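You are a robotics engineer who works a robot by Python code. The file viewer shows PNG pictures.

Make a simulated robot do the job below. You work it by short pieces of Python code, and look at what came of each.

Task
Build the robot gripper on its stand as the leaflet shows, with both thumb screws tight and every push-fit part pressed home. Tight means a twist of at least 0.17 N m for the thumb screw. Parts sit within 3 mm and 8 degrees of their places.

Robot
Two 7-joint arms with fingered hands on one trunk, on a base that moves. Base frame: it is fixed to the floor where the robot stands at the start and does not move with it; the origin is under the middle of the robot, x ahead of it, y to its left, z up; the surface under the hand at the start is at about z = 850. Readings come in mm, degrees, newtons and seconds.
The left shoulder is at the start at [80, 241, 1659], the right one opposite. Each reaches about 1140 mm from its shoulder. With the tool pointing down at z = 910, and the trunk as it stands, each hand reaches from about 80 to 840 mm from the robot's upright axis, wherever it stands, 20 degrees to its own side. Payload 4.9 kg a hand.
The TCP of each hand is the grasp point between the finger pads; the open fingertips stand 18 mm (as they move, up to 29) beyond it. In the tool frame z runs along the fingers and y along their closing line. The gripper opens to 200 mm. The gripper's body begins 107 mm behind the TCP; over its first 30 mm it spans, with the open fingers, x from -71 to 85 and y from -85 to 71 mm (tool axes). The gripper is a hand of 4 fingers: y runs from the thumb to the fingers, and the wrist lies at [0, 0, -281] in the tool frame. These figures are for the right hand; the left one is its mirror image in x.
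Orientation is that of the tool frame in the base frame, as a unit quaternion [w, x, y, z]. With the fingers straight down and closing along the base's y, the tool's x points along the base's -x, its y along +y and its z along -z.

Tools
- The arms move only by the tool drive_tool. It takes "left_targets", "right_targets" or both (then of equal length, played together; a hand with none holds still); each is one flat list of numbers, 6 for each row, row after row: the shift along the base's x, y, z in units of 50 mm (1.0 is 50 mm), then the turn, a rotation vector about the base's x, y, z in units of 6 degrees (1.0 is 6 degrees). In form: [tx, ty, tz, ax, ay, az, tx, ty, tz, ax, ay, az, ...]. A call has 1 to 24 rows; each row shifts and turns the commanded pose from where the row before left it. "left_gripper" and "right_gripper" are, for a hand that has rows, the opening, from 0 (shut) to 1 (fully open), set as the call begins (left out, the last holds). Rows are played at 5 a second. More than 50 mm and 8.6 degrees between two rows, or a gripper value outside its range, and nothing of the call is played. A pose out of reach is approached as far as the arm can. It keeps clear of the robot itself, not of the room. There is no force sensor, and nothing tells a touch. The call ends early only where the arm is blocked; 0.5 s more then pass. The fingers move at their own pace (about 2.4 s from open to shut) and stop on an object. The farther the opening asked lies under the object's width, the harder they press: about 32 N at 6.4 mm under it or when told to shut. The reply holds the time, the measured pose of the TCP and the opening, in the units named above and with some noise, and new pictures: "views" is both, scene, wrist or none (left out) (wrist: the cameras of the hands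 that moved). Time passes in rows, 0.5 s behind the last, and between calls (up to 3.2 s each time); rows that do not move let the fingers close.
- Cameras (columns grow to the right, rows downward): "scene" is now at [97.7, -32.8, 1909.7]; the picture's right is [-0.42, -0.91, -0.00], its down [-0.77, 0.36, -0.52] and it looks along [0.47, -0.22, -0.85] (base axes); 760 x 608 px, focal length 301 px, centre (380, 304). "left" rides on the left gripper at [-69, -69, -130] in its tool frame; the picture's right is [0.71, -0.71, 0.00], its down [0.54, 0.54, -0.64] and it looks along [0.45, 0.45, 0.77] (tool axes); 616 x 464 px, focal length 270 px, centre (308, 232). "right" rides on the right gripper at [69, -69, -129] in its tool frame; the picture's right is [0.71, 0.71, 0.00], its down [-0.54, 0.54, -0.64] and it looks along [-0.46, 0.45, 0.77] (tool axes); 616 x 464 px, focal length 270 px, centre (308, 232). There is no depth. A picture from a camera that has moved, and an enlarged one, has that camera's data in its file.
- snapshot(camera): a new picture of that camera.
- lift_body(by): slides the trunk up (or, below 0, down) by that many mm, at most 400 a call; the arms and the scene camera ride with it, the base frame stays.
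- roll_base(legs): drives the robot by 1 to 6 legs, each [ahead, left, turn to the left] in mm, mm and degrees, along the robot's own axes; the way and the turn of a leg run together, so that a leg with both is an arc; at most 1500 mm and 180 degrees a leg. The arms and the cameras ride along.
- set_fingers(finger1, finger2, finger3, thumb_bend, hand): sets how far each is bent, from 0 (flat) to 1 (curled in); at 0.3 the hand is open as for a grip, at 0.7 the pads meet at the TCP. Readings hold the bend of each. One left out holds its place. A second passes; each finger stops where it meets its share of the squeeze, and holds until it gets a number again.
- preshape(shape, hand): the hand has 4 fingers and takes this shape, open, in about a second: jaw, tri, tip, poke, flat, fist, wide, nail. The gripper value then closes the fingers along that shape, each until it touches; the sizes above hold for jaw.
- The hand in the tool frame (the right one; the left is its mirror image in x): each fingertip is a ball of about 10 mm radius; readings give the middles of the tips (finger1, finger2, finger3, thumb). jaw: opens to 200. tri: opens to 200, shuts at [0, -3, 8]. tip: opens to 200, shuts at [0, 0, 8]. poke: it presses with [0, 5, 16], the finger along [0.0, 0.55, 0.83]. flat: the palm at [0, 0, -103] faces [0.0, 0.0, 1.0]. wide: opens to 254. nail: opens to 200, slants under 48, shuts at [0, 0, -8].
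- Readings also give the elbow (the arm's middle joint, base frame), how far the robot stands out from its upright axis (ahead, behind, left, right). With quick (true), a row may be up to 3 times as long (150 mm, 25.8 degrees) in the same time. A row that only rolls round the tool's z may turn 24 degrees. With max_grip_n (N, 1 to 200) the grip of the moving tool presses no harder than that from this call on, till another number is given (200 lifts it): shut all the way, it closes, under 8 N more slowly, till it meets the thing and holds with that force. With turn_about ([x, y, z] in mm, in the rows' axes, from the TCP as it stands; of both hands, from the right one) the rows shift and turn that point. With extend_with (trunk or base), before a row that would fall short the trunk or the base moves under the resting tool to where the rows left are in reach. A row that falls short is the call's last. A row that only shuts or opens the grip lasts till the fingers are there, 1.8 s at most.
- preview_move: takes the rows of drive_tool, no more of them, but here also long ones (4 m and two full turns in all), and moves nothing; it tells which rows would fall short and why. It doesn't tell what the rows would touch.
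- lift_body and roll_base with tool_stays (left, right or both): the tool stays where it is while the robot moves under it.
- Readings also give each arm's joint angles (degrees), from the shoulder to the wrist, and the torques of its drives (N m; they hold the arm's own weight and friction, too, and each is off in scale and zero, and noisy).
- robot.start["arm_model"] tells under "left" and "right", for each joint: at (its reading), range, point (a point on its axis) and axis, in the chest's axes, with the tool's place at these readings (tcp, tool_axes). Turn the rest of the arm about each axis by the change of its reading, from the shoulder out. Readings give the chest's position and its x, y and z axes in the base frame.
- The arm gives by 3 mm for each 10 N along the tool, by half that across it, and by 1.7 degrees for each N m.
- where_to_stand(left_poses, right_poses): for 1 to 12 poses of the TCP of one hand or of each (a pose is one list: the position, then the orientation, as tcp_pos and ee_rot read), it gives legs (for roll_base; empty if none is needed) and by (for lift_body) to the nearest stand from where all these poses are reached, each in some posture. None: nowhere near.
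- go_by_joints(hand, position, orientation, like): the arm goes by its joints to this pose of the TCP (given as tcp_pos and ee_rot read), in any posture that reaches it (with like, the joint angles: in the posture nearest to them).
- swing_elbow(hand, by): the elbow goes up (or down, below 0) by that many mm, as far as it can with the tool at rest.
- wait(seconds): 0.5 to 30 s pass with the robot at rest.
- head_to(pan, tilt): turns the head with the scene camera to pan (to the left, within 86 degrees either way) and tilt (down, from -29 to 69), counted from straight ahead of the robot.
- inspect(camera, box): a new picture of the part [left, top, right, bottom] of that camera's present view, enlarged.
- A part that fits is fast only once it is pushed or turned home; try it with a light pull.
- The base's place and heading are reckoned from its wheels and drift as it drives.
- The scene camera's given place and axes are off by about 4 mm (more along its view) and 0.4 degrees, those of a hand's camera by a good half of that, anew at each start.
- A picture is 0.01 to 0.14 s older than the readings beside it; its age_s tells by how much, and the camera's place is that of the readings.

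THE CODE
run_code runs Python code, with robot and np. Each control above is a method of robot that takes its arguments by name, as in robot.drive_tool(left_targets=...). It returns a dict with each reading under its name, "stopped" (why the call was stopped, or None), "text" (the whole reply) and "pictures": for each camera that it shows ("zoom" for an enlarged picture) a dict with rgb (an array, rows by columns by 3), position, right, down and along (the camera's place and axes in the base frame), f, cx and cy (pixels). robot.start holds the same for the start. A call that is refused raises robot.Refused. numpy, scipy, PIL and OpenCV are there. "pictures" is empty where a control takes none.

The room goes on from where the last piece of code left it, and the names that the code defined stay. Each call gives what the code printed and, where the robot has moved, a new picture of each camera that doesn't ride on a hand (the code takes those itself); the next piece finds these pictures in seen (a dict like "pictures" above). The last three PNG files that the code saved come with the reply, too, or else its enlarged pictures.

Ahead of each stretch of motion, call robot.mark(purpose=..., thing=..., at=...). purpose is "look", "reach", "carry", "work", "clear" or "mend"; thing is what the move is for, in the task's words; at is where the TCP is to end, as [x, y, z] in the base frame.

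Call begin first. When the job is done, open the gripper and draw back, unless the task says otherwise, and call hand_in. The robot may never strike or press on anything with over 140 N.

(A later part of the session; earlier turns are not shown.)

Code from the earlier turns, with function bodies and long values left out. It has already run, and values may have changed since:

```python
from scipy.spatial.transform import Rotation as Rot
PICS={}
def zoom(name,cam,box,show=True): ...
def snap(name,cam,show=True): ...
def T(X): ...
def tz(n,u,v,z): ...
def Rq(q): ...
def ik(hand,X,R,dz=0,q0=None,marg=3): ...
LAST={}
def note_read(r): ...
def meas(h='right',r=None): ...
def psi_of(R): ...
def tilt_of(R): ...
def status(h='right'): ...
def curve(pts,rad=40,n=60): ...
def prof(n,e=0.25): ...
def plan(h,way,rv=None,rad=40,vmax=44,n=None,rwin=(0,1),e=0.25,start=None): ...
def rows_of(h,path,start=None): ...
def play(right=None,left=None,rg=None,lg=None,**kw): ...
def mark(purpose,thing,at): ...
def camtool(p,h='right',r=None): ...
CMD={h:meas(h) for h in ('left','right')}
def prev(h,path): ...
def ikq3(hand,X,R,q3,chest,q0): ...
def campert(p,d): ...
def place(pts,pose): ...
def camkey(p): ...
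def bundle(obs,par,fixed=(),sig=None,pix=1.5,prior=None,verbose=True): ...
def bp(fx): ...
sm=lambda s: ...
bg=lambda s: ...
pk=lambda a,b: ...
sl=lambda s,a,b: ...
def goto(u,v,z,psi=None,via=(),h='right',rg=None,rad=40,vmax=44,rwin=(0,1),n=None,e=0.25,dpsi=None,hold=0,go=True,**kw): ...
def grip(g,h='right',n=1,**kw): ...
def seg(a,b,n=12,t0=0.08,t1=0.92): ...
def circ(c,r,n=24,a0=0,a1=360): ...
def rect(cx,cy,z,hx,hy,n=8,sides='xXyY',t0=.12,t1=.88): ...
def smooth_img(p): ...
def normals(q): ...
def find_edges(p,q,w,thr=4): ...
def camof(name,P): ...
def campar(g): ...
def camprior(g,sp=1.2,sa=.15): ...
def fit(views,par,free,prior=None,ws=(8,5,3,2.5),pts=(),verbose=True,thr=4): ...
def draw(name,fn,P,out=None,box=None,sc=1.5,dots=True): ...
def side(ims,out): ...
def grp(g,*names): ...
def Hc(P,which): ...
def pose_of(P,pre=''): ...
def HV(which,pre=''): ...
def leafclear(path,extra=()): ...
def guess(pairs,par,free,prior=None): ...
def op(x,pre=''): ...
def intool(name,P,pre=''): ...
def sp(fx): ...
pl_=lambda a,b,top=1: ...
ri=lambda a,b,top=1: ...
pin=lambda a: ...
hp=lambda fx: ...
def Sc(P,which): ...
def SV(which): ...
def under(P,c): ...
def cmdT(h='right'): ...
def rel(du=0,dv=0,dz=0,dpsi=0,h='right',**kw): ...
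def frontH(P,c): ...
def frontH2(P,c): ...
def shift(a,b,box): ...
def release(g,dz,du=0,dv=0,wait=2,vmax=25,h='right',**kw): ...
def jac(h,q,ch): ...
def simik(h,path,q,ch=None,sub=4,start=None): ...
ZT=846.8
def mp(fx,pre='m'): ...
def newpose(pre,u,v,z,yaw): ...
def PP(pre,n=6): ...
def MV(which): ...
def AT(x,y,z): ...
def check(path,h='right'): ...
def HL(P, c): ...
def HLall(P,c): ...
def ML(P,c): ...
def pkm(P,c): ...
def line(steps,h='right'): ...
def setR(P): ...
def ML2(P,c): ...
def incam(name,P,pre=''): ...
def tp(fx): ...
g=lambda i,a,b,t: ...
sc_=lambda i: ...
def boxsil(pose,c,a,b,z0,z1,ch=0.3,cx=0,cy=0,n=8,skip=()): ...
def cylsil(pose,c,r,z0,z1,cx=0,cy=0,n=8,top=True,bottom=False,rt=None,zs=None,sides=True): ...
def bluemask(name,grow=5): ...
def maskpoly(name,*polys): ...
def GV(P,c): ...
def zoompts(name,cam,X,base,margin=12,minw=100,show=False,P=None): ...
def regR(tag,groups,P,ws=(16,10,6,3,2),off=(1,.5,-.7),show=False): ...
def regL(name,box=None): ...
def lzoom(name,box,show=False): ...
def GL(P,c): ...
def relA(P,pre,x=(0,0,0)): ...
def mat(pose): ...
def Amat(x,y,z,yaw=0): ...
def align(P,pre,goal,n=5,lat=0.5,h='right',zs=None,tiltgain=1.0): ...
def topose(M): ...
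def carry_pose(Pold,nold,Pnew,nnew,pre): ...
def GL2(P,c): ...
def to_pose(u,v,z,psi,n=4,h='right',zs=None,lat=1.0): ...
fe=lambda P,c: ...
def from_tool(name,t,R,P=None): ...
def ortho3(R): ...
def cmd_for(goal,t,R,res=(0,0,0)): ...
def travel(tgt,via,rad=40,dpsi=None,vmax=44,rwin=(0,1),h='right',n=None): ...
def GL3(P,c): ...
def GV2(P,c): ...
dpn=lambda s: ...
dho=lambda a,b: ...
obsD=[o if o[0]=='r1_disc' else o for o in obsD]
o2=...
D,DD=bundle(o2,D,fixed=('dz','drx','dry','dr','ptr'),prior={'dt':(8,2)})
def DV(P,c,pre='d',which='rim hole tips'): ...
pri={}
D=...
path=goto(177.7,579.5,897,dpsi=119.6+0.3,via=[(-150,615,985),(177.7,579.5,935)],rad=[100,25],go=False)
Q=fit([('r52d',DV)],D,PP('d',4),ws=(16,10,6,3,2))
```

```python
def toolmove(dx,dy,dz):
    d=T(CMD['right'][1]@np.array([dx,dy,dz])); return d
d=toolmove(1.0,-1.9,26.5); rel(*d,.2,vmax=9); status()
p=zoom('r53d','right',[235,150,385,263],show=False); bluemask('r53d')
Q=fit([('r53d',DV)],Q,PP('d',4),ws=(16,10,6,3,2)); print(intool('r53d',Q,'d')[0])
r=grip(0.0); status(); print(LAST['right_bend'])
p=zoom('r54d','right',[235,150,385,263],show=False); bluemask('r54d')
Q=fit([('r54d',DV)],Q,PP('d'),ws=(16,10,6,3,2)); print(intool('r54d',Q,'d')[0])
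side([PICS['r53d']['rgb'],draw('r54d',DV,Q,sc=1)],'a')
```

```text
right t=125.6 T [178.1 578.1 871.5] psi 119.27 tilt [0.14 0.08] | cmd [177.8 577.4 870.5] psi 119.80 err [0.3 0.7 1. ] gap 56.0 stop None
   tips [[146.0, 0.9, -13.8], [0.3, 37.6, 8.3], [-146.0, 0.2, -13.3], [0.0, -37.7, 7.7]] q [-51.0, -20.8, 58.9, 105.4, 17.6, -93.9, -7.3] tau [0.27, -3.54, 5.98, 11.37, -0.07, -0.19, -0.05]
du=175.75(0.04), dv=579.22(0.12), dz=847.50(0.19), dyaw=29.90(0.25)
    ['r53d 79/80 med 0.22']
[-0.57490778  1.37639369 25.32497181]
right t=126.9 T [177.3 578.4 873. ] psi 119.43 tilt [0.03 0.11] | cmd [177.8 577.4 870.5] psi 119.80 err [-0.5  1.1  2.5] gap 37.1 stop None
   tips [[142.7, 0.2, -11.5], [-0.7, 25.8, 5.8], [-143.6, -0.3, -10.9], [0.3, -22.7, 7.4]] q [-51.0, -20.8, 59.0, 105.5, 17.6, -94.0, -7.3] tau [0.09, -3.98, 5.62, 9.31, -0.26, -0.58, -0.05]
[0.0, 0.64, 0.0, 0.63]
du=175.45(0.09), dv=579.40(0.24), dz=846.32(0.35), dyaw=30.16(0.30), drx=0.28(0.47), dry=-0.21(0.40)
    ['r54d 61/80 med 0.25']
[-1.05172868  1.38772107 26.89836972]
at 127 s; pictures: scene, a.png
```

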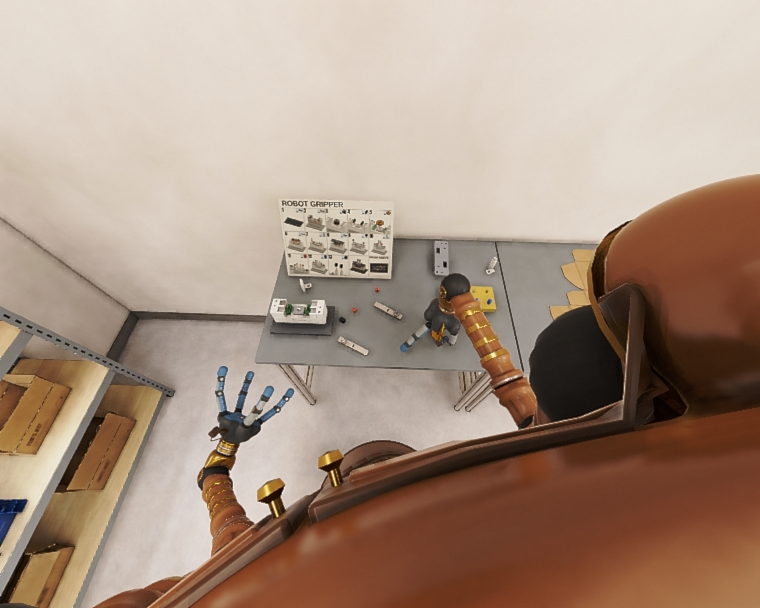

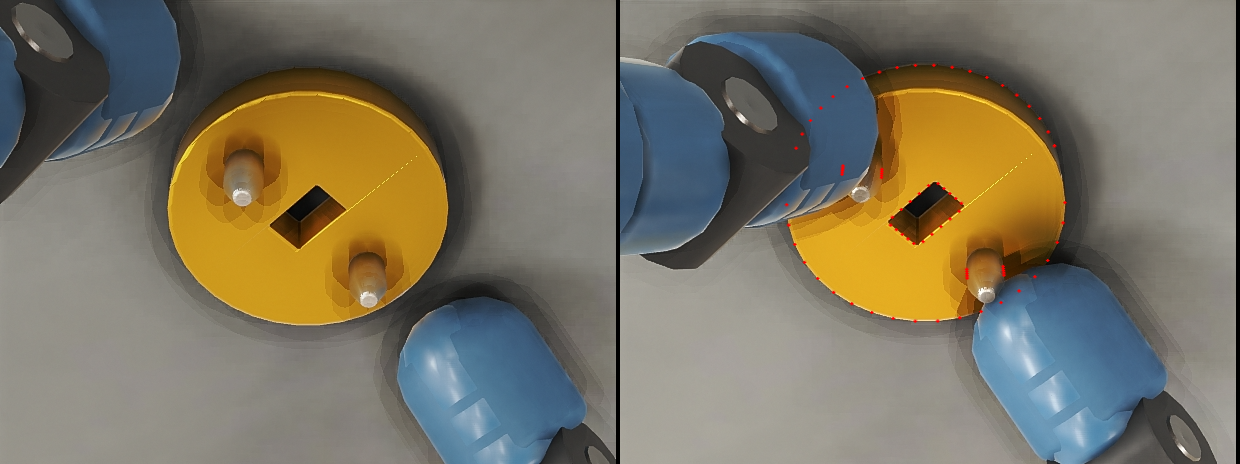

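```python
mark('carry','crank disc',tuple(AT(0,0,47+26)))
r=play(right=line([(0,0,3),(0,0,5),(0,0,5)])); status(); print(LAST['right_bend'])
p=zoom('r55d','right',[235,150,385,263],show=False); bluemask('r55d')
Q=carry_pose(Q,'r54d',Q,'r55d','d'); Q=fit([('r55d',DV)],Q,PP('d'),ws=(16,10,6,3,2)); print(intool('r55d',Q,'d'))
draw('r55d',DV,Q,'a',sc=1);
```

```text
right t=128.0 T [176.7 576.9 884.5] psi 119.27 tilt [0. 0.] | cmd [177.8 577.4 883.5] psi 119.80 err [-1.1 -0.5  1. ] gap 29.0 stop None
   tips [[132.2, 0.0, -3.2], [0.0, 14.2, 1.6], [-134.2, -0.2, -4.0], [-0.5, -15.3, 3.4]] q [-50.8, -20.8, 59.2, 107.1, 17.7, -95.7, -7.2] tau [-0.15, -3.44, 5.97, 10.85, -0.26, -0.24, 0.0]
[0.14, 0.7, 0.14, 0.65]
du=174.81(0.20), dv=572.41(0.70), dz=865.18(1.01), dyaw=40.05(1.93), drx=4.26(1.47), dry=16.14(0.64)
    ['r55d 17/80 med 0.55']
(array([ 2.8557815 , -3.90081763, 19.36743725]), array([[-0.94269354,  0.16618253, -0.28871371],
       [ 0.17928988,  0.98338567, -0.02059551],
       [ 0.28083939, -0.07101849, -0.95718252]]))
at 128 s; pictures: scene, a.png
```

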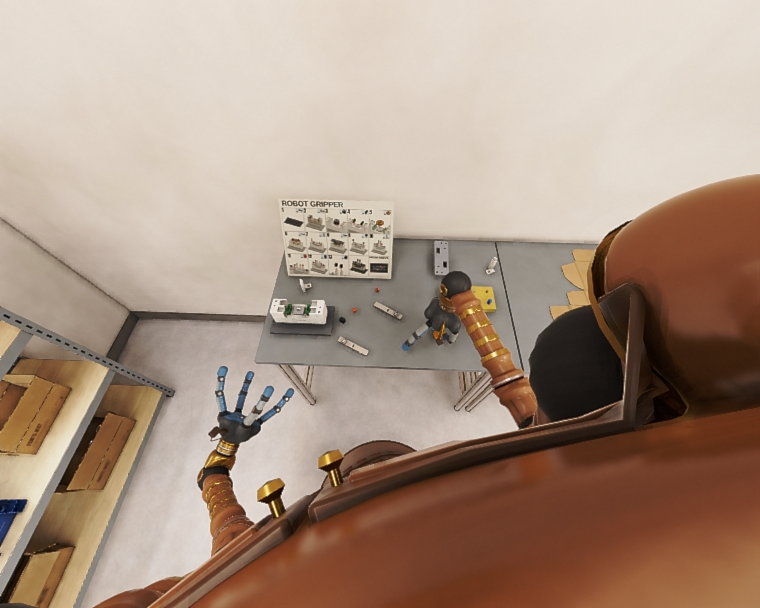

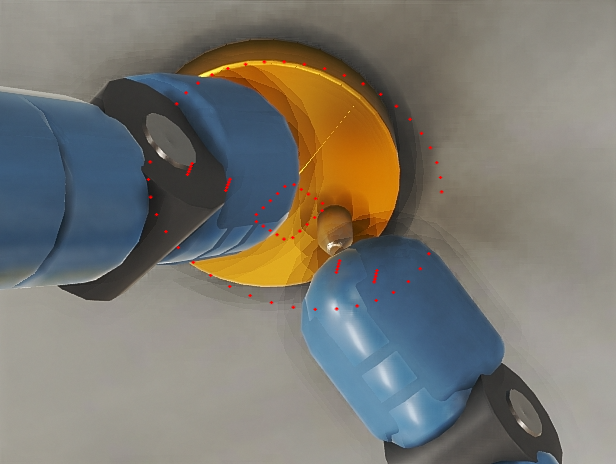

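```python
mark('mend','crank disc',(177.8,577.4,867))
r=grip(0.28); status()
p=zoom('r56d','right',[235,135,385,248],show=False); bluemask('r56d')
Q=fit([('r56d',DV)],dict(D,du=176,dv=579.3,dyaw=30),PP('d',4),ws=(24,16,10,6,3,2)); print(intool('r56d',Q,'d')[0])
draw('r56d',DV,Q,'a',sc=1);
```

```text
right t=129.2 T [176.6 577.  884.3] psi 119.27 tilt [0. 0.] | cmd [177.8 577.4 883.5] psi 119.80 err [-1.2 -0.4  0.8] gap 57.1 stop None
   tips [[144.5, -0.2, -13.7], [0.0, 37.4, 6.9], [-144.8, 0.1, -12.7], [0.0, -38.0, 8.1]] q [-50.8, -20.8, 59.2, 107.1, 17.7, -95.6, -7.2] tau [0.05, -3.37, 5.97, 11.15, -0.16, -0.2, -0.02]
du=178.95(0.12), dv=587.42(0.34), dz=835.34(0.53), dyaw=50.01(0.76)
    ['r56d 30/80 med 0.50']
[-8.03433179  7.16446329 49.1382255 ]
at 129 s; pictures: scene, a.png
```

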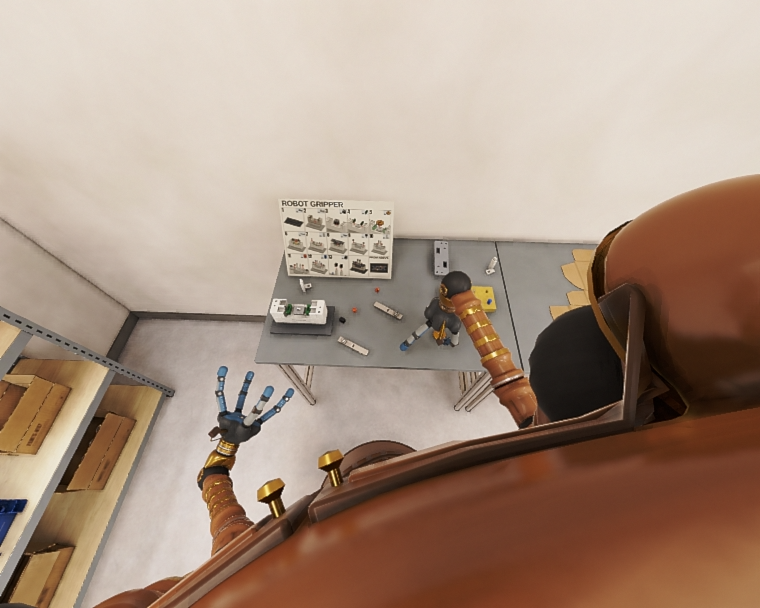

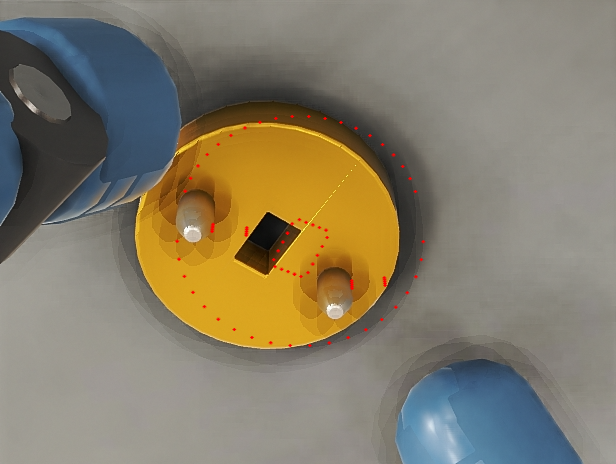

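```python
Q=guess([('r56d',335,311,dpn(1)),('r56d',192,234,dpn(-1)),('r56d',270,211,dho(-1,-1)),('r56d',301,231,dho(-1,1)),('r56d',268,276,dho(1,1)),('r56d',234,257,dho(1,-1))],dict(D,du=180,dv=577,dyaw=20),['du','dv','dyaw'])
Q=fit([('r56d',DV)],Q,PP('d',4),ws=(6,3,2)); t,R=intool('r56d',Q,'d'); print(t)
draw('r56d',DV,Q,'a',sc=1);
```

```text
guess {'du': 181.91, 'dv': 577.98, 'dyaw': 40.97} rms 1.06
du=182.09(0.05), dv=578.38(0.14), dz=846.40(0.23), dyaw=41.34(0.36)
    ['r56d 74/80 med 0.22']
[-6.38085983 -2.2486635  38.06562011]
at 129 s; pictures: a.png
```

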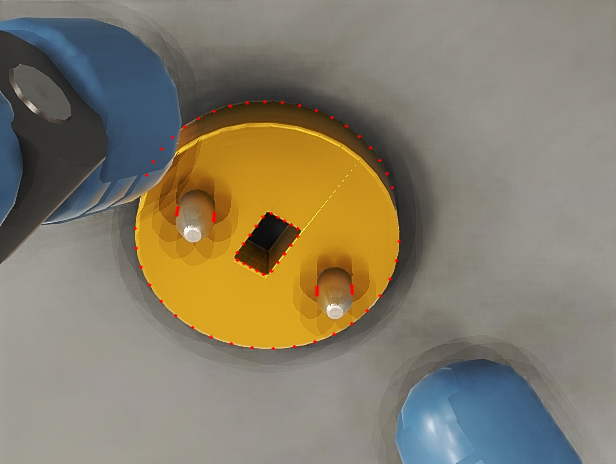

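```python
def tool_to(t,dpsi,want=(-0.9,0.8)):
    """shift (table frame, level) that brings the point now at tool t to `want`, after a turn by dpsi"""
    R=CMD['right'][1]; R2=Rot.from_euler('z',dpsi,degrees=True).as_matrix()@R
    return T(R@np.array([t[0],t[1],0])-R2@np.array([want[0],want[1],0]))[:2]
dp=41.34+90-119.5; d=tool_to(t,dp)
r=play(right=line([(d[0]*.5,d[1]*.5,-1,dp*.5),(d[0]*.5,d[1]*.5,-3,dp*.5),(0,0,-5),(0,0,-4),(0,0,-2.5),(0,0,-1.3)])); status()
p=zoom('r57d','right',[235,150,385,263],show=False); bluemask('r57d')
Q=fit([('r57d',DV)],Q,PP('d',4),ws=(16,10,6,3,2)); print(intool('r57d',Q,'d')[0])
draw('r57d',DV,Q,'a',sc=1);
```

```text
right t=130.5 T [182.3 578.3 868.7] psi 131.38 tilt [ 0.09 -0.13] | cmd [184.3 577.4 866.7] psi 131.64 err [-2.   0.9  2. ] gap 57.7 stop None
   tips [[144.5, -0.2, -13.7], [-0.4, 37.1, 7.9], [-146.1, 0.0, -12.9], [0.0, -38.0, 8.1]] q [-54.6, -23.5, 60.3, 105.0, 20.2, -92.7, -16.9] tau [0.37, -5.68, 5.38, 8.34, -0.23, -0.27, -0.02]
du=182.66(0.03), dv=578.02(0.12), dz=846.20(0.19), dyaw=41.11(0.27)
    ['r57d 75/80 med 0.25']
[-0.83324416  0.78189349 22.89190449]
at 131 s; pictures: scene, a.png
```

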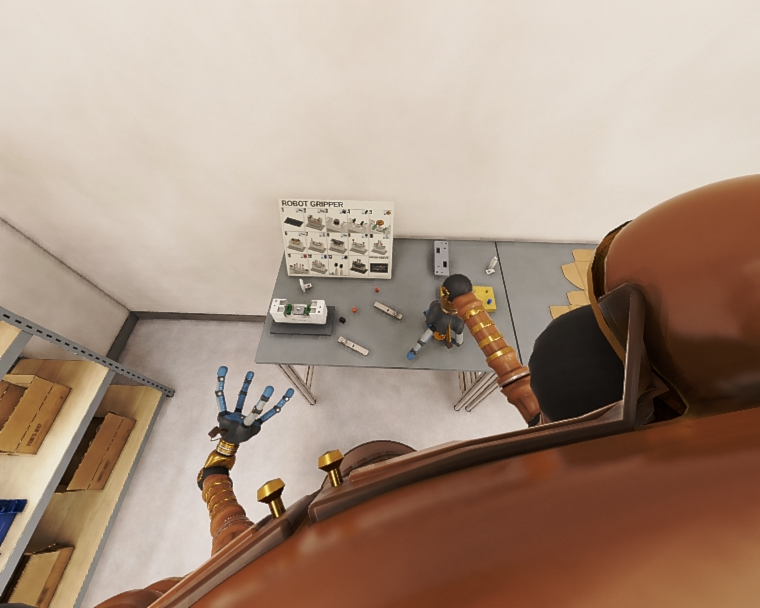

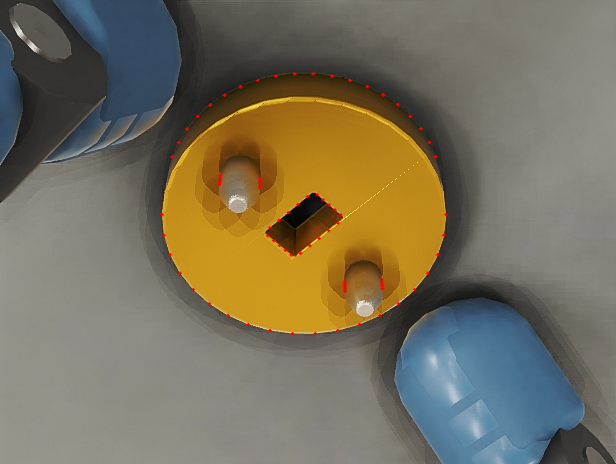

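```python
r=grip(0.0,max_grip_n=14); status(); print(LAST['right_bend'])
p=zoom('r58d','right',[235,150,385,263],show=False); bluemask('r58d')
Q=fit([('r58d',DV)],Q,PP('d'),ws=(10,6,3,2)); print(intool('r58d',Q,'d')[0])
draw('r58d',DV,Q,'a',sc=1);
```

```text
right t=131.2 T [183.7 576.7 869.9] psi 131.38 tilt [ 0.09 -0.13] | cmd [184.3 577.4 866.7] psi 131.64 err [-0.6 -0.7  3.2] gap 42.1 stop None
   tips [[144.5, -0.2, -13.7], [0.2, 31.4, 8.0], [-146.1, 0.0, -12.9], [0.1, -30.4, 7.0]] q [-54.6, -23.5, 60.3, 105.1, 20.2, -92.7, -16.9] tau [-0.25, -5.48, 5.64, 8.7, -0.21, -0.16, 0.02]
[0.0, 0.61, 0.0, 0.62]
du=182.41(0.05), dv=577.87(0.22), dz=846.80(0.30), dyaw=41.25(0.27), drx=0.21(0.36), dry=-0.03(0.35)
    ['r58d 72/80 med 0.23']
[-1.03871534  0.6338663  23.51447604]
at 131 s; pictures: scene, a.png
```

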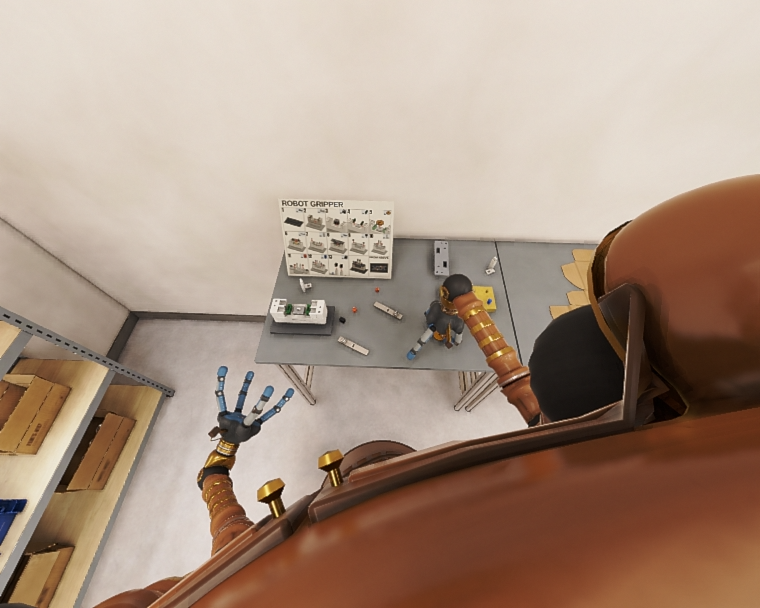

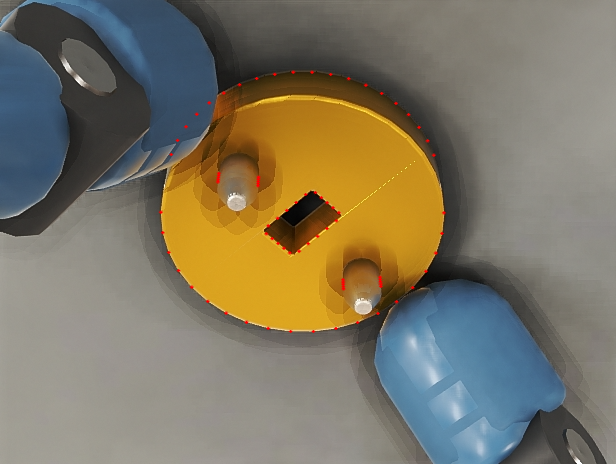

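```python
mark('carry','crank disc',tuple(AT(0,0,47+23.5)))
r=play(right=line([(0,0,3),(0,0,5),(0,0,7),(0,0,7)])); status(); print(LAST['right_bend'])
p=zoom('r59d','right',[235,150,385,263],show=False); bluemask('r59d')
Q=carry_pose(Q,'r58d',Q,'r59d','d'); Q=fit([('r59d',DV)],Q,PP('d'),ws=(16,10,6,3,2)); t,R=intool('r59d',Q,'d'); print(t.round(2),R.round(3).tolist()); Q59=dict(Q)
draw('r59d',DV,Q,'a',sc=1);
```

```text
right t=132.5 T [184.3 577.2 890. ] psi 131.38 tilt [ 0.09 -0.13] | cmd [184.3 577.4 888.7] psi 131.64 err [-0.  -0.2  1.3] gap 29.0 stop None
   tips [[142.6, -0.2, -9.6], [0.0, 23.0, 6.5], [-142.2, 0.2, -10.2], [0.2, -22.9, 7.6]] q [-54.4, -23.6, 61.0, 107.7, 20.5, -95.5, -16.8] tau [-0.45, -4.74, 7.02, 10.74, -0.24, -0.26, -0.06]
[0.0, 0.65, 0.0, 0.65]
du=182.90(0.27), dv=567.18(1.66), dz=882.71(2.29), dyaw=54.65(2.66), drx=-26.99(4.72), dry=13.49(2.68)
    ['r59d 11/80 med 0.26']
[ 6.22 -6.91  7.4 ] [[-0.946, 0.309, -0.097], [0.225, 0.844, 0.486], [0.233, 0.438, -0.868]]
at 133 s; pictures: scene, a.png
```

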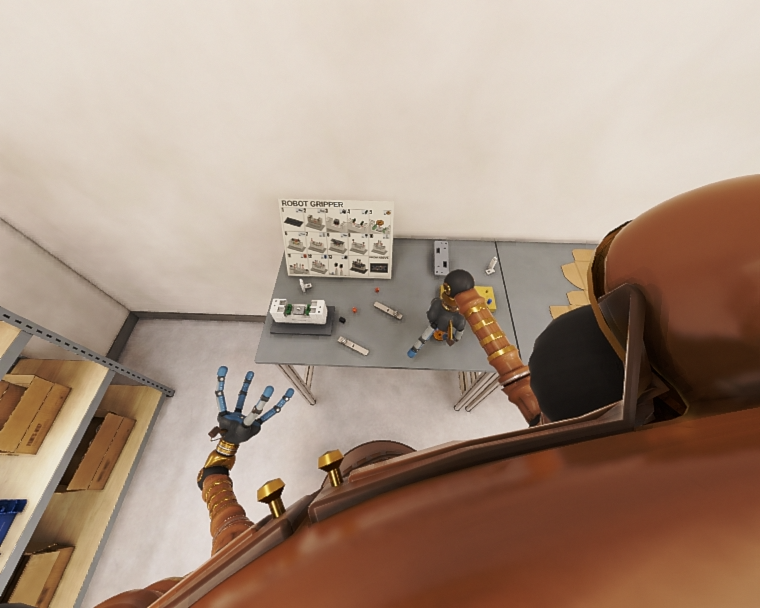

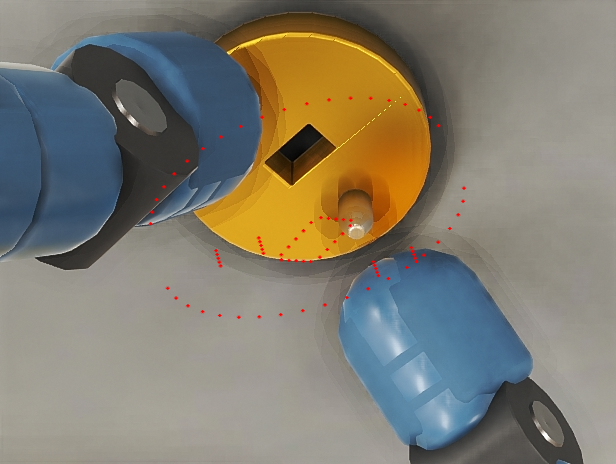

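```python
mark('mend','crank disc',(184.3,577.4,860))
r=note_read(robot.preshape(shape='nail',hand='right')); print(LAST['right_bend'],LAST['right_fingertips'],LAST['right_finger_gap'])
r=grip(0.25,max_grip_n=14); status(); print(LAST['right_bend'])
p=zoom('r60d','right',[215,120,405,263],show=False); bluemask('r60d')
Q=fit([('r60d',DV)],dict(D,du=182.4,dv=577.9,dz=846.5,dyaw=41.2),PP('d',4),ws=(16,10,6,3,2)); t,R=intool('r60d',Q,'d'); print(t)
draw('r60d',DV,Q,'a',sc=1); p=snap('r60','right')
```

```text
[0.0, 0.31, 0.0, 0.33] [[145.8, -0.5, -13.3], [0.0, 106.2, 9.3], [-144.4, 0.3, -12.5], [-0.1, -107.2, 9.2]] 186.6
right t=137.0 T [184.1 577.2 889.9] psi 131.38 tilt [ 0.11 -0.02] | cmd [184.3 577.4 888.7] psi 131.64 err [-0.2 -0.2  1.2] gap 49.7 stop None
   tips [[141.2, -0.3, -9.3], [0.1, 33.8, -6.7], [-146.1, -0.2, -12.7], [0.2, -34.8, -5.7]] q [-54.4, -23.6, 61.0, 107.7, 20.4, -95.5, -16.8] tau [0.11, -5.27, 6.66, 11.02, -0.2, -0.24, -0.02]
[0.0, 0.65, 0.0, 0.55]
du=184.21(0.07), dv=581.98(0.45), dz=840.49(0.66), dyaw=44.59(0.59)
    ['r60d 52/80 med 0.75']
[-4.58242047  3.39507902 49.49003776]
at 137 s; pictures: scene, a.png, r60.png
```

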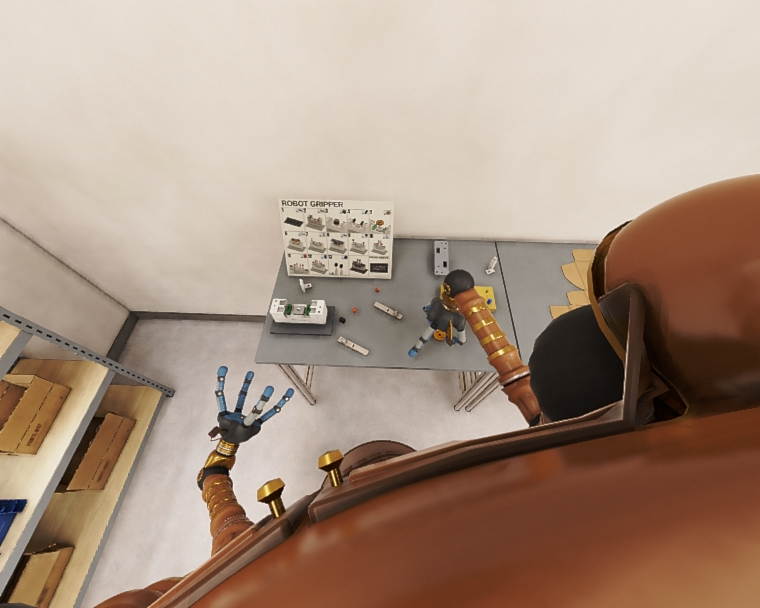

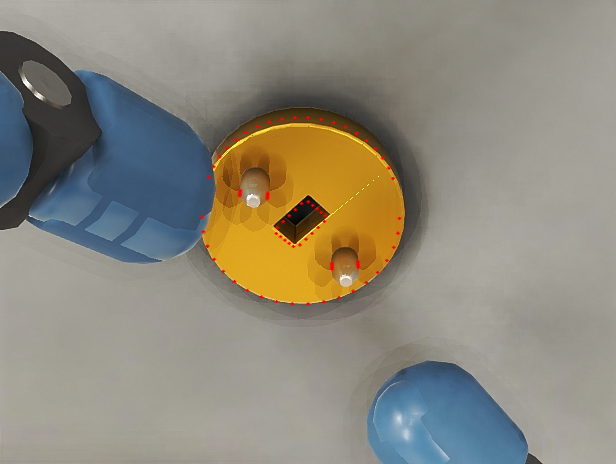

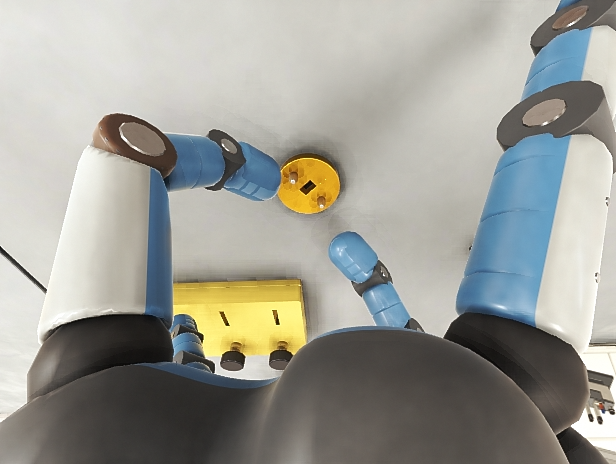

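```python
Q=guess([('r60d',346,280,dpn(1)),('r60d',253,200,dpn(-1)),('r60d',308,195,dho(-1,-1)),('r60d',329,215,dho(-1,1)),('r60d',294,245,dho(1,1)),('r60d',273,225,dho(1,-1))],dict(D,du=182,dv=577,dyaw=41),['du','dv','dyaw'])
Q=fit([('r60d',DV)],Q,PP('d',4),ws=(4,3,2)); t,R=intool('r60d',Q,'d'); print(t)
d=tool_to(t,0,(-.9,0)); dz=t[2]-10.5
r=play(right=line([(d[0],d[1],-4),(0,0,-(dz-14)/2),(0,0,-(dz-14)/2),(0,0,-5),(0,0,-3),(0,0,-2)])); status()
p=zoom('r61d','right',[225,160,395,288],show=False); bluemask('r61d')
Q=fit([('r61d',DV)],Q,PP('d',4),ws=(10,6,3,2)); print(intool('r61d',Q,'d')[0])
draw('r61d',DV,Q,'a',sc=1);
```

```text
guess {'du': 183.82, 'dv': 576.97, 'dyaw': 41.08} rms 0.60
du=183.67(0.04), dv=576.92(0.17), dz=847.27(0.30), dyaw=41.01(0.36)
    ['r60d 73/80 med 0.25']
[-0.8411187  -0.08215767 42.71523588]
right t=138.6 T [182.4 575.  857.9] psi 131.22 tilt [1.   0.97] | cmd [184.3 577.3 856.5] psi 131.64 err [-1.9 -2.3  1.4] gap 49.7 stop None
   tips [[145.9, 0.1, -13.8], [0.1, 33.8, -6.7], [-148.4, -0.9, -15.3], [0.2, -34.8, -5.7]] q [-54.4, -24.1, 58.5, 104.2, 19.1, -90.4, -15.6] tau [0.75, -6.1, 7.55, 9.48, -0.5, 0.3, -0.22]
du=184.17(0.03), dv=577.41(0.15), dz=847.19(0.20), dyaw=41.37(0.28)
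    ['r61d 74/80 med 0.21']
[-2.30096347 -0.13762731 12.52706321]
at 139 s; pictures: scene, a.png
```

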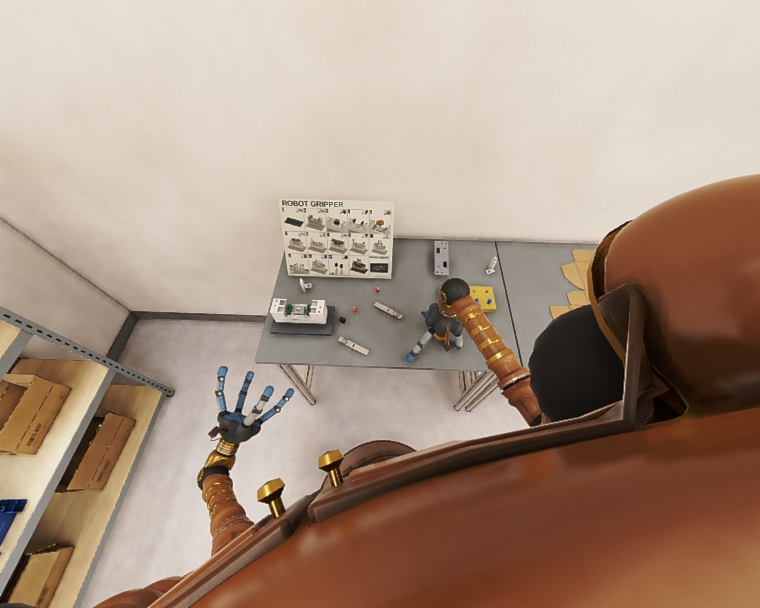

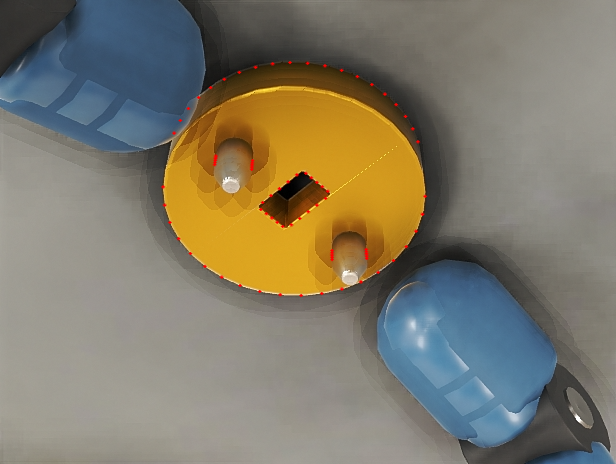

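```python
r=play(right=line([(0,0,2.5,-4),(0,0,0,-5),(0,0,-2.5,-4)])); status()
p=zoom('r62d','right',[225,160,395,288],show=False); bluemask('r62d')
Q=fit([('r62d',DV)],Q,PP('d',4),ws=(12,8,6,3,2)); print(intool('r62d',Q,'d')[0])
draw('r62d',DV,Q,'a',sc=1);
p=zoom('s62_tray','scene',[425,280,510,358],show=False)
print('tray',shift('s6_tray','s62_tray',(490,50,620,250)),'table seam',shift('s6_tray','s62_tray',(640,20,750,200)))
```

```text
right t=139.6 T [183.4 576.8 857.6] psi 118.13 tilt [-0.11  0.03] | cmd [184.3 577.3 856.5] psi 118.64 err [-0.9 -0.4  1.1] gap 49.8 stop None
   tips [[145.9, 0.1, -13.8], [0.1, 33.8, -6.7], [-146.0, 0.6, -11.9], [0.2, -34.8, -5.7]] q [-50.2, -21.0, 58.4, 103.6, 17.9, -91.9, -7.0] tau [-0.39, -3.5, 6.42, 10.79, -0.26, -0.25, -0.09]
du=183.26(0.05), dv=577.38(0.14), dz=847.25(0.19), dyaw=41.44(0.39)
    ['r62d 73/80 med 0.22']
[-1.40865721 -0.03189458 11.21669316]
tray [-3.92 -2.08  0.99] table seam [1.000e-02 1.444e+01 1.000e+00]
at 140 s; pictures: scene, a.png
```

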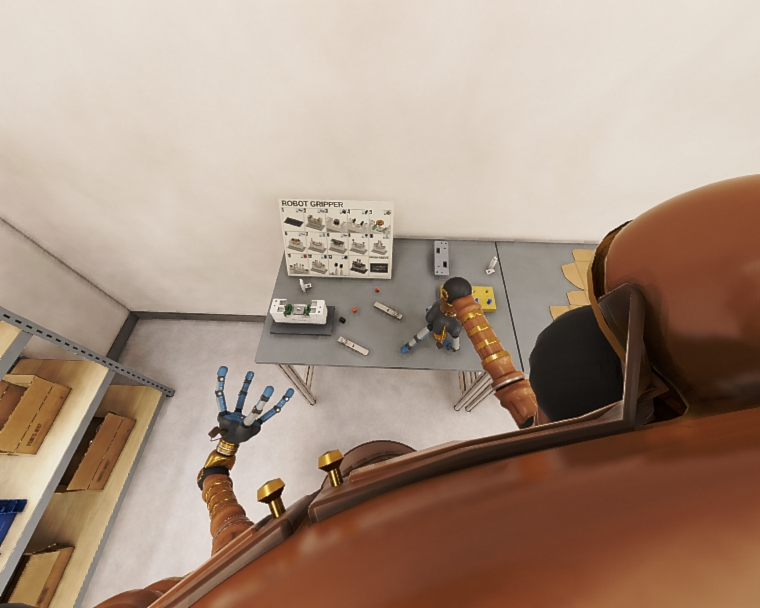

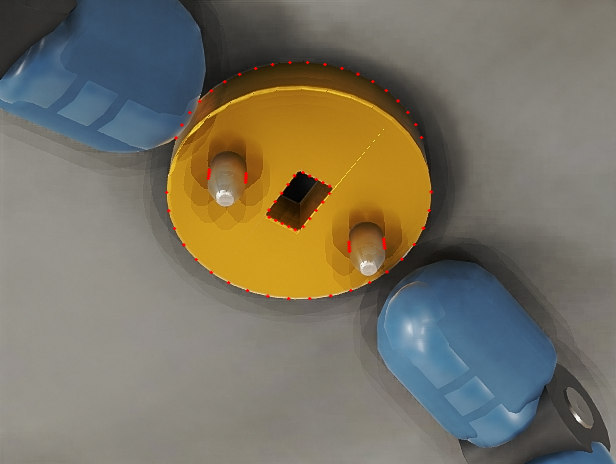

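```python
d=toolmove(-.4,0,3.2); r=play(right=line([tuple(d*.6),tuple(d*.4)])); status()
r=grip(0.0,n=3,max_grip_n=12); status(); print(LAST['right_bend'])
p=zoom('r63d','right',[225,160,395,288],show=False); bluemask('r63d')
Q=fit([('r63d',DV)],Q,PP('d'),ws=(12,8,6,3,2)); print(intool('r63d',Q,'d')[0])
draw('r63d',DV,Q,'a',sc=1);
```

```text
right t=140.3 T [183.6 577.8 853.5] psi 118.30 tilt [-0.11  0.03] | cmd [184.6 577.5 853.3] psi 118.64 err [-1.1  0.4  0.2] gap 49.7 stop None
   tips [[145.9, 0.1, -13.8], [0.1, 33.8, -6.7], [-146.0, 0.6, -11.9], [0.4, -33.7, -6.7]] q [-50.4, -20.8, 58.7, 103.0, 17.8, -91.5, -7.3] tau [-0.37, -3.15, 6.09, 10.91, -0.25, -0.17, -0.06]
right t=142.0 T [183.3 577.3 856.1] psi 118.30 tilt [-0.18  0.18] | cmd [184.6 577.5 853.3] psi 118.64 err [-1.4 -0.1  2.8] gap 38.5 stop None
   tips [[133.0, 0.6, -3.1], [-1.2, 26.3, -8.8], [-133.8, -0.4, -3.8], [0.5, -29.9, -9.1]] q [-50.3, -20.9, 58.6, 103.2, 17.9, -91.6, -7.3] tau [0.19, -3.37, 5.65, 9.3, -0.17, -0.18, -0.06]
[0.14, 0.7, 0.14, 0.56]
du=181.40(0.12), dv=569.88(0.32), dz=856.28(0.43), dyaw=33.61(0.49), drx=-6.72(0.54), dry=5.05(0.39)
    ['r63d 31/80 med 0.38']
[ 5.20918485 -5.71899305 -0.19331446]
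at 142 s; pictures: scene, a.png
```

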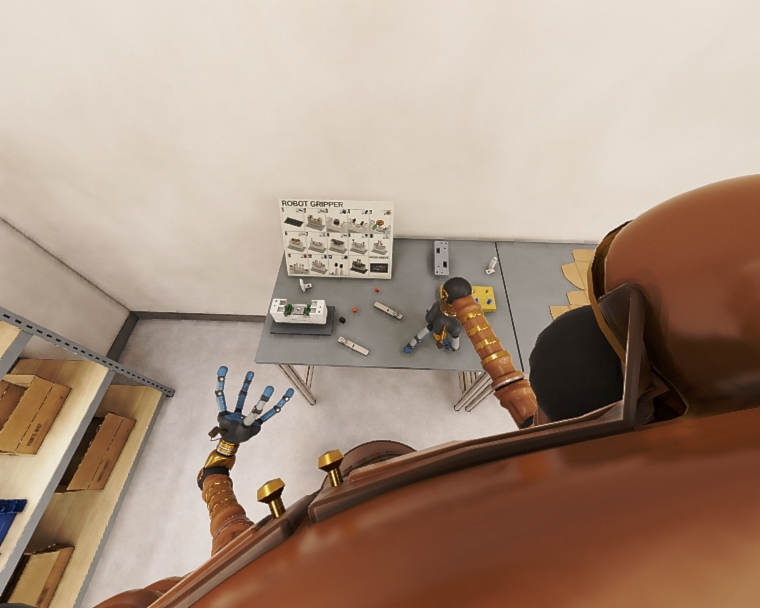

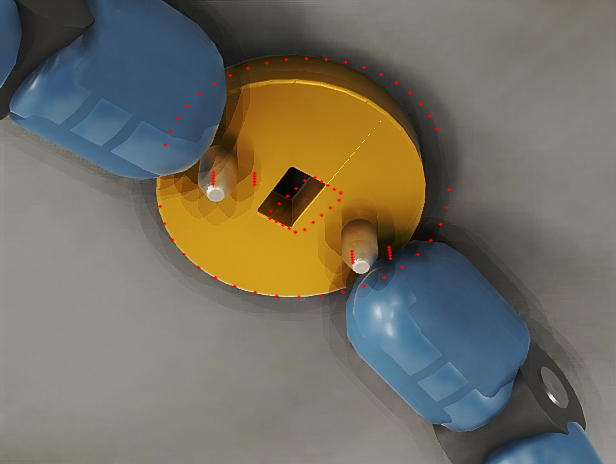

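```python
r=grip(0.255,n=2); status(); print(LAST['right_bend'])
p=zoom('r64d','right',[225,160,395,288],show=False); bluemask('r64d')
Q=guess([('r63d',361,267,dpn(1)),('r63d',214,193,dpn(-1)),('r63d',292,165,dho(-1,-1)),('r63d',325,182,dho(-1,1)),('r63d',289,229,dho(1,1)),('r63d',257,212,dho(1,-1))],dict(D,du=182,dv=577,dyaw=41),['du','dv','dyaw'])
Q=fit([('r63d',DV)],Q,PP('d',4),ws=(4,3,2)); print(intool('r63d',Q,'d')[0])
Q=fit([('r64d',DV)],Q,PP('d',4),ws=(10,6,3,2)); t,R=intool('r64d',Q,'d'); print(t)
draw('r64d',DV,Q,'a',sc=1);
```

```text
right t=143.9 T [183.5 577.3 855.2] psi 118.30 tilt [-0.11  0.03] | cmd [184.6 577.5 853.3] psi 118.64 err [-1.1 -0.1  1.9] gap 50.2 stop None
   tips [[145.9, 0.0, -14.8], [-0.2, 34.4, -6.1], [-146.4, -0.7, -13.1], [-0.2, -34.6, -5.4]] q [-50.4, -20.9, 58.6, 103.0, 17.8, -91.5, -7.3] tau [-0.2, -3.27, 6.28, 10.76, -0.28, -0.29, -0.04]
[0.0, 0.64, 0.0, 0.54]
guess {'du': 185.16, 'dv': 575.32, 'dyaw': 40.83} rms 1.30
du=185.14(0.05), dv=575.50(0.13), dz=846.81(0.20), dyaw=41.18(0.35)
    ['r63d 68/80 med 0.21']
[-0.77477276 -2.58427248  9.26866321]
du=184.35(0.05), dv=576.36(0.14), dz=847.91(0.20), dyaw=41.00(0.36)
    ['r64d 73/80 med 0.24']
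[-0.74296232 -2.48142516  7.83013099]
at 144 s; pictures: scene, a.png
```

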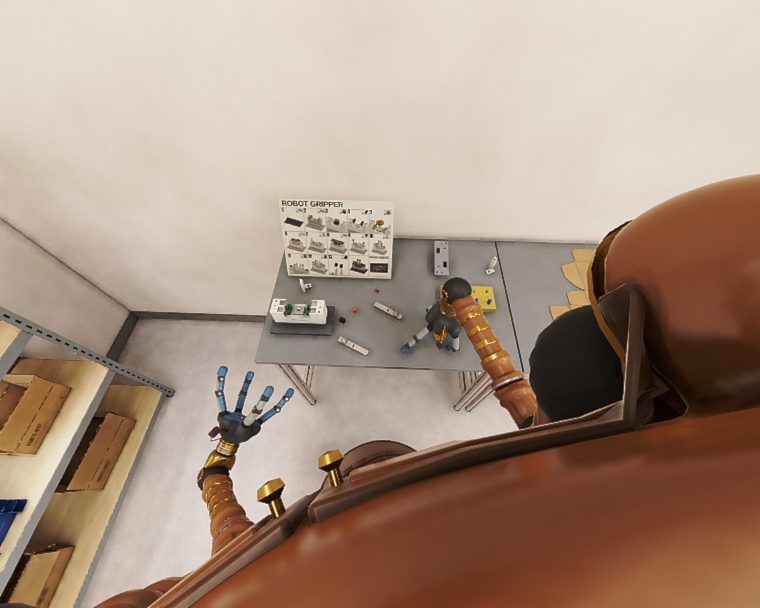

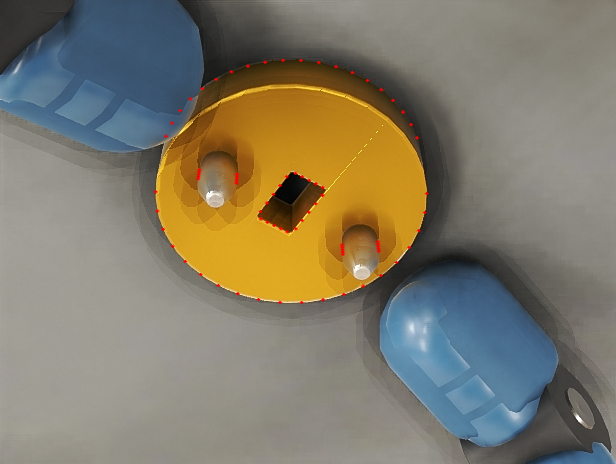

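```python
d=toolmove(0,-2.2,0); r=play(right=line([(d[0],d[1],-.5),(0,0,-1.7),(0,0,-1.3)])); status()
p=zoom('r65d','right',[225,160,395,288],show=False); bluemask('r65d')
Q=fit([('r65d',DV)],Q,PP('d',4),ws=(12,8,6,3,2)); t,R=intool('r65d',Q,'d'); print(t)
draw('r65d',DV,Q,'a',sc=1); p=zoom('s65','scene',[415,315,475,363])
```

```text
right t=145.0 T [185.  575.1 852.4] psi 118.30 tilt [0. 0.] | cmd [185.7 575.5 849.8] psi 118.64 err [-0.7 -0.5  2.6] gap 50.1 stop None
   tips [[145.9, 0.0, -14.8], [0.1, 35.7, -7.3], [-146.4, -0.7, -13.1], [0.5, -33.7, -6.2]] q [-50.1, -21.1, 58.2, 103.0, 17.9, -91.4, -7.2] tau [-0.27, -3.44, 4.81, 8.56, -0.08, -0.19, -0.03]
du=187.67(0.09), dv=585.31(0.24), dz=834.56(0.34), dyaw=56.30(0.82)
    ['r65d 48/80 med 0.58']
[-9.1151166   7.36951777 18.89282858]
at 145 s; pictures: scene, a.png, s65.png
```

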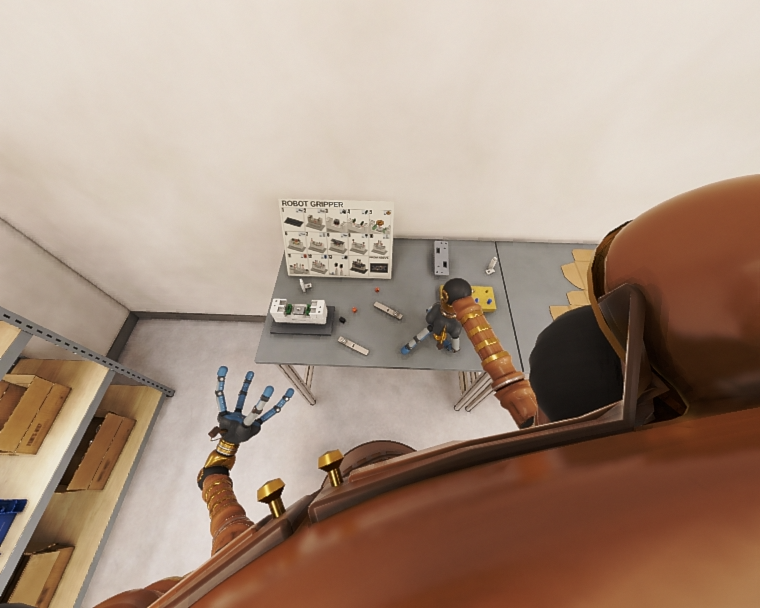

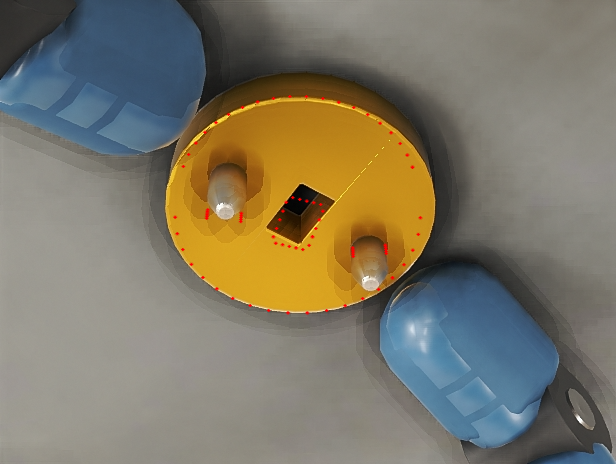

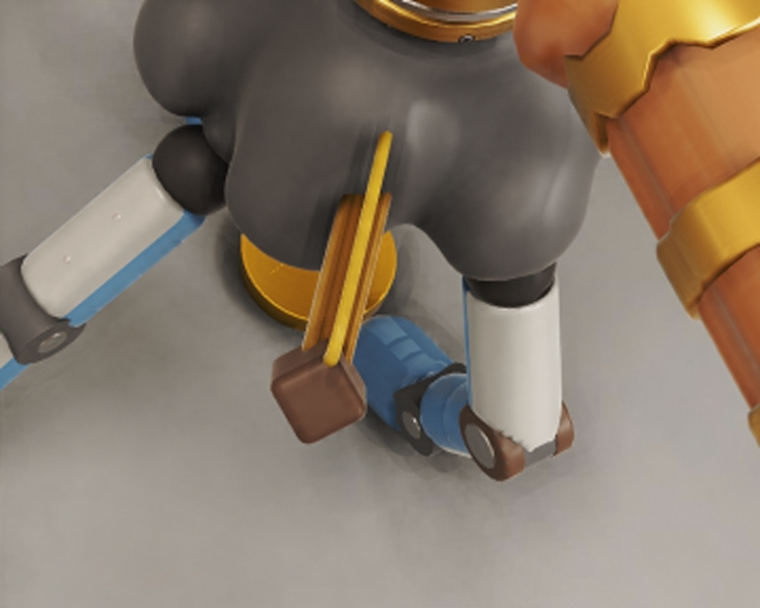

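```python
def discfit(n,pts,base):
    Q=guess([(n,u,v,f) for (u,v),f in zip(pts,(dpn(1),dpn(-1),dho(-1,-1),dho(1,1)))],base,['du','dv','dyaw'])
    return fit([(n,DV)],Q,PP('d',4),ws=(5,3,2))
Q=discfit('r65d',[(371,284),(225,211),(301,183),(300,246)],dict(D,du=184,dv=576,dyaw=41)); print(intool('r65d',Q,'d')[0])
r=grip(0.0,max_grip_n=5); status(); print(LAST['right_bend'])
p=zoom('r66d','right',[225,160,395,288],show=False); bluemask('r66d')
Q=fit([('r66d',DV)],Q,PP('d'),ws=(6,3,2)); t,R=intool('r66d',Q,'d'); print(t)
draw('r66d',DV,Q,'a',sc=1);
```

```text
guess {'du': 183.94, 'dv': 574.42, 'dyaw': 40.51} rms 0.33
du=184.06(0.05), dv=574.78(0.13), dz=846.35(0.19), dyaw=40.94(0.34)
    ['r65d 77/80 med 0.23']
[-0.93522487 -0.1837065   7.10417648]
right t=145.7 T [184.  576.4 852.3] psi 118.30 tilt [-0.11  0.03] | cmd [185.7 575.5 849.8] psi 118.64 err [-1.7  0.8  2.5] gap 42.7 stop None
   tips [[145.9, 0.0, -14.8], [-0.3, 29.5, -6.7], [-146.4, -0.7, -13.1], [0.0, -30.9, -7.3]] q [-50.1, -21.1, 58.1, 103.0, 17.9, -91.1, -7.1] tau [0.56, -4.65, 5.01, 9.09, -0.09, -0.67, -0.06]
[0.0, 0.68, 0.0, 0.56]
du=184.24(0.08), dv=574.87(0.22), dz=847.24(0.28), dyaw=40.97(0.37), drx=0.34(0.38), dry=-0.08(0.35)
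    ['r66d 69/80 med 0.24']
[-1.18969661 -0.78408606  6.18367779]
at 146 s; pictures: scene, a.png
```

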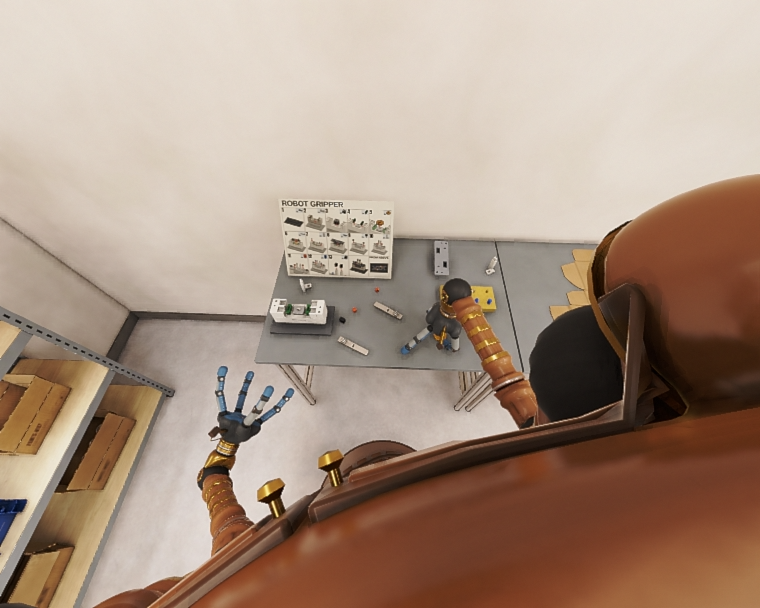

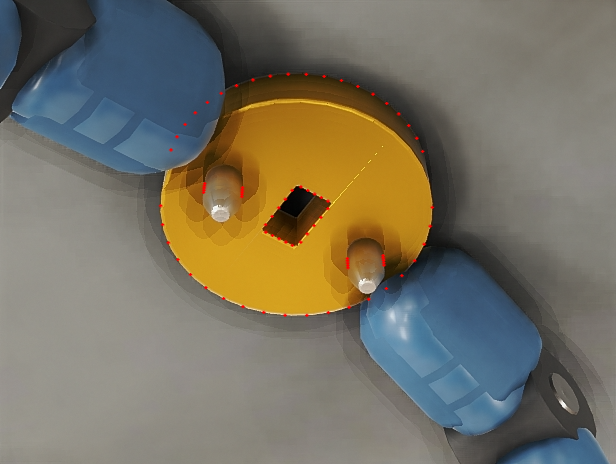

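```python
mark('carry','crank disc',tuple(AT(0,0,47+7)))
r=play(right=line([(0,0,8),(0,0,8)])); status(); print(LAST['right_bend'])
p=zoom('r67d','right',[225,160,395,288],show=False); bluemask('r67d')
Q=carry_pose(Q,'r66d',Q,'r67d','d'); Q=fit([('r67d',DV)],Q,PP('d'),ws=(8,6,3,2)); t,R=intool('r67d',Q,'d'); print(t.round(2),R.round(3).tolist()); Q67=dict(Q)
draw('r67d',DV,Q,'a',sc=1);
```

```text
right t=146.6 T [185.2 575.4 866.5] psi 118.30 tilt [-0.18  0.18] | cmd [185.7 575.5 865.8] psi 118.64 err [-0.5 -0.2  0.7] gap 36.1 stop None
   tips [[131.9, 0.5, -2.3], [-0.1, 22.2, -10.2], [-132.5, -0.1, -3.5], [0.0, -28.5, -9.5]] q [-49.7, -21.3, 58.4, 105.0, 18.1, -93.0, -7.1] tau [-0.41, -3.2, 6.37, 10.92, -0.23, -0.25, -0.08]
[0.15, 0.71, 0.15, 0.57]
du=181.94(0.18), dv=567.62(0.76), dz=869.50(0.60), dyaw=18.58(0.48), drx=5.50(2.64), dry=7.78(1.28)
    ['r67d 23/80 med 0.35']
[ 6.42 -6.56 -1.91] [[-0.977, -0.181, -0.115], [-0.168, 0.979, -0.114], [0.133, -0.092, -0.987]]
at 147 s; pictures: scene, a.png
```

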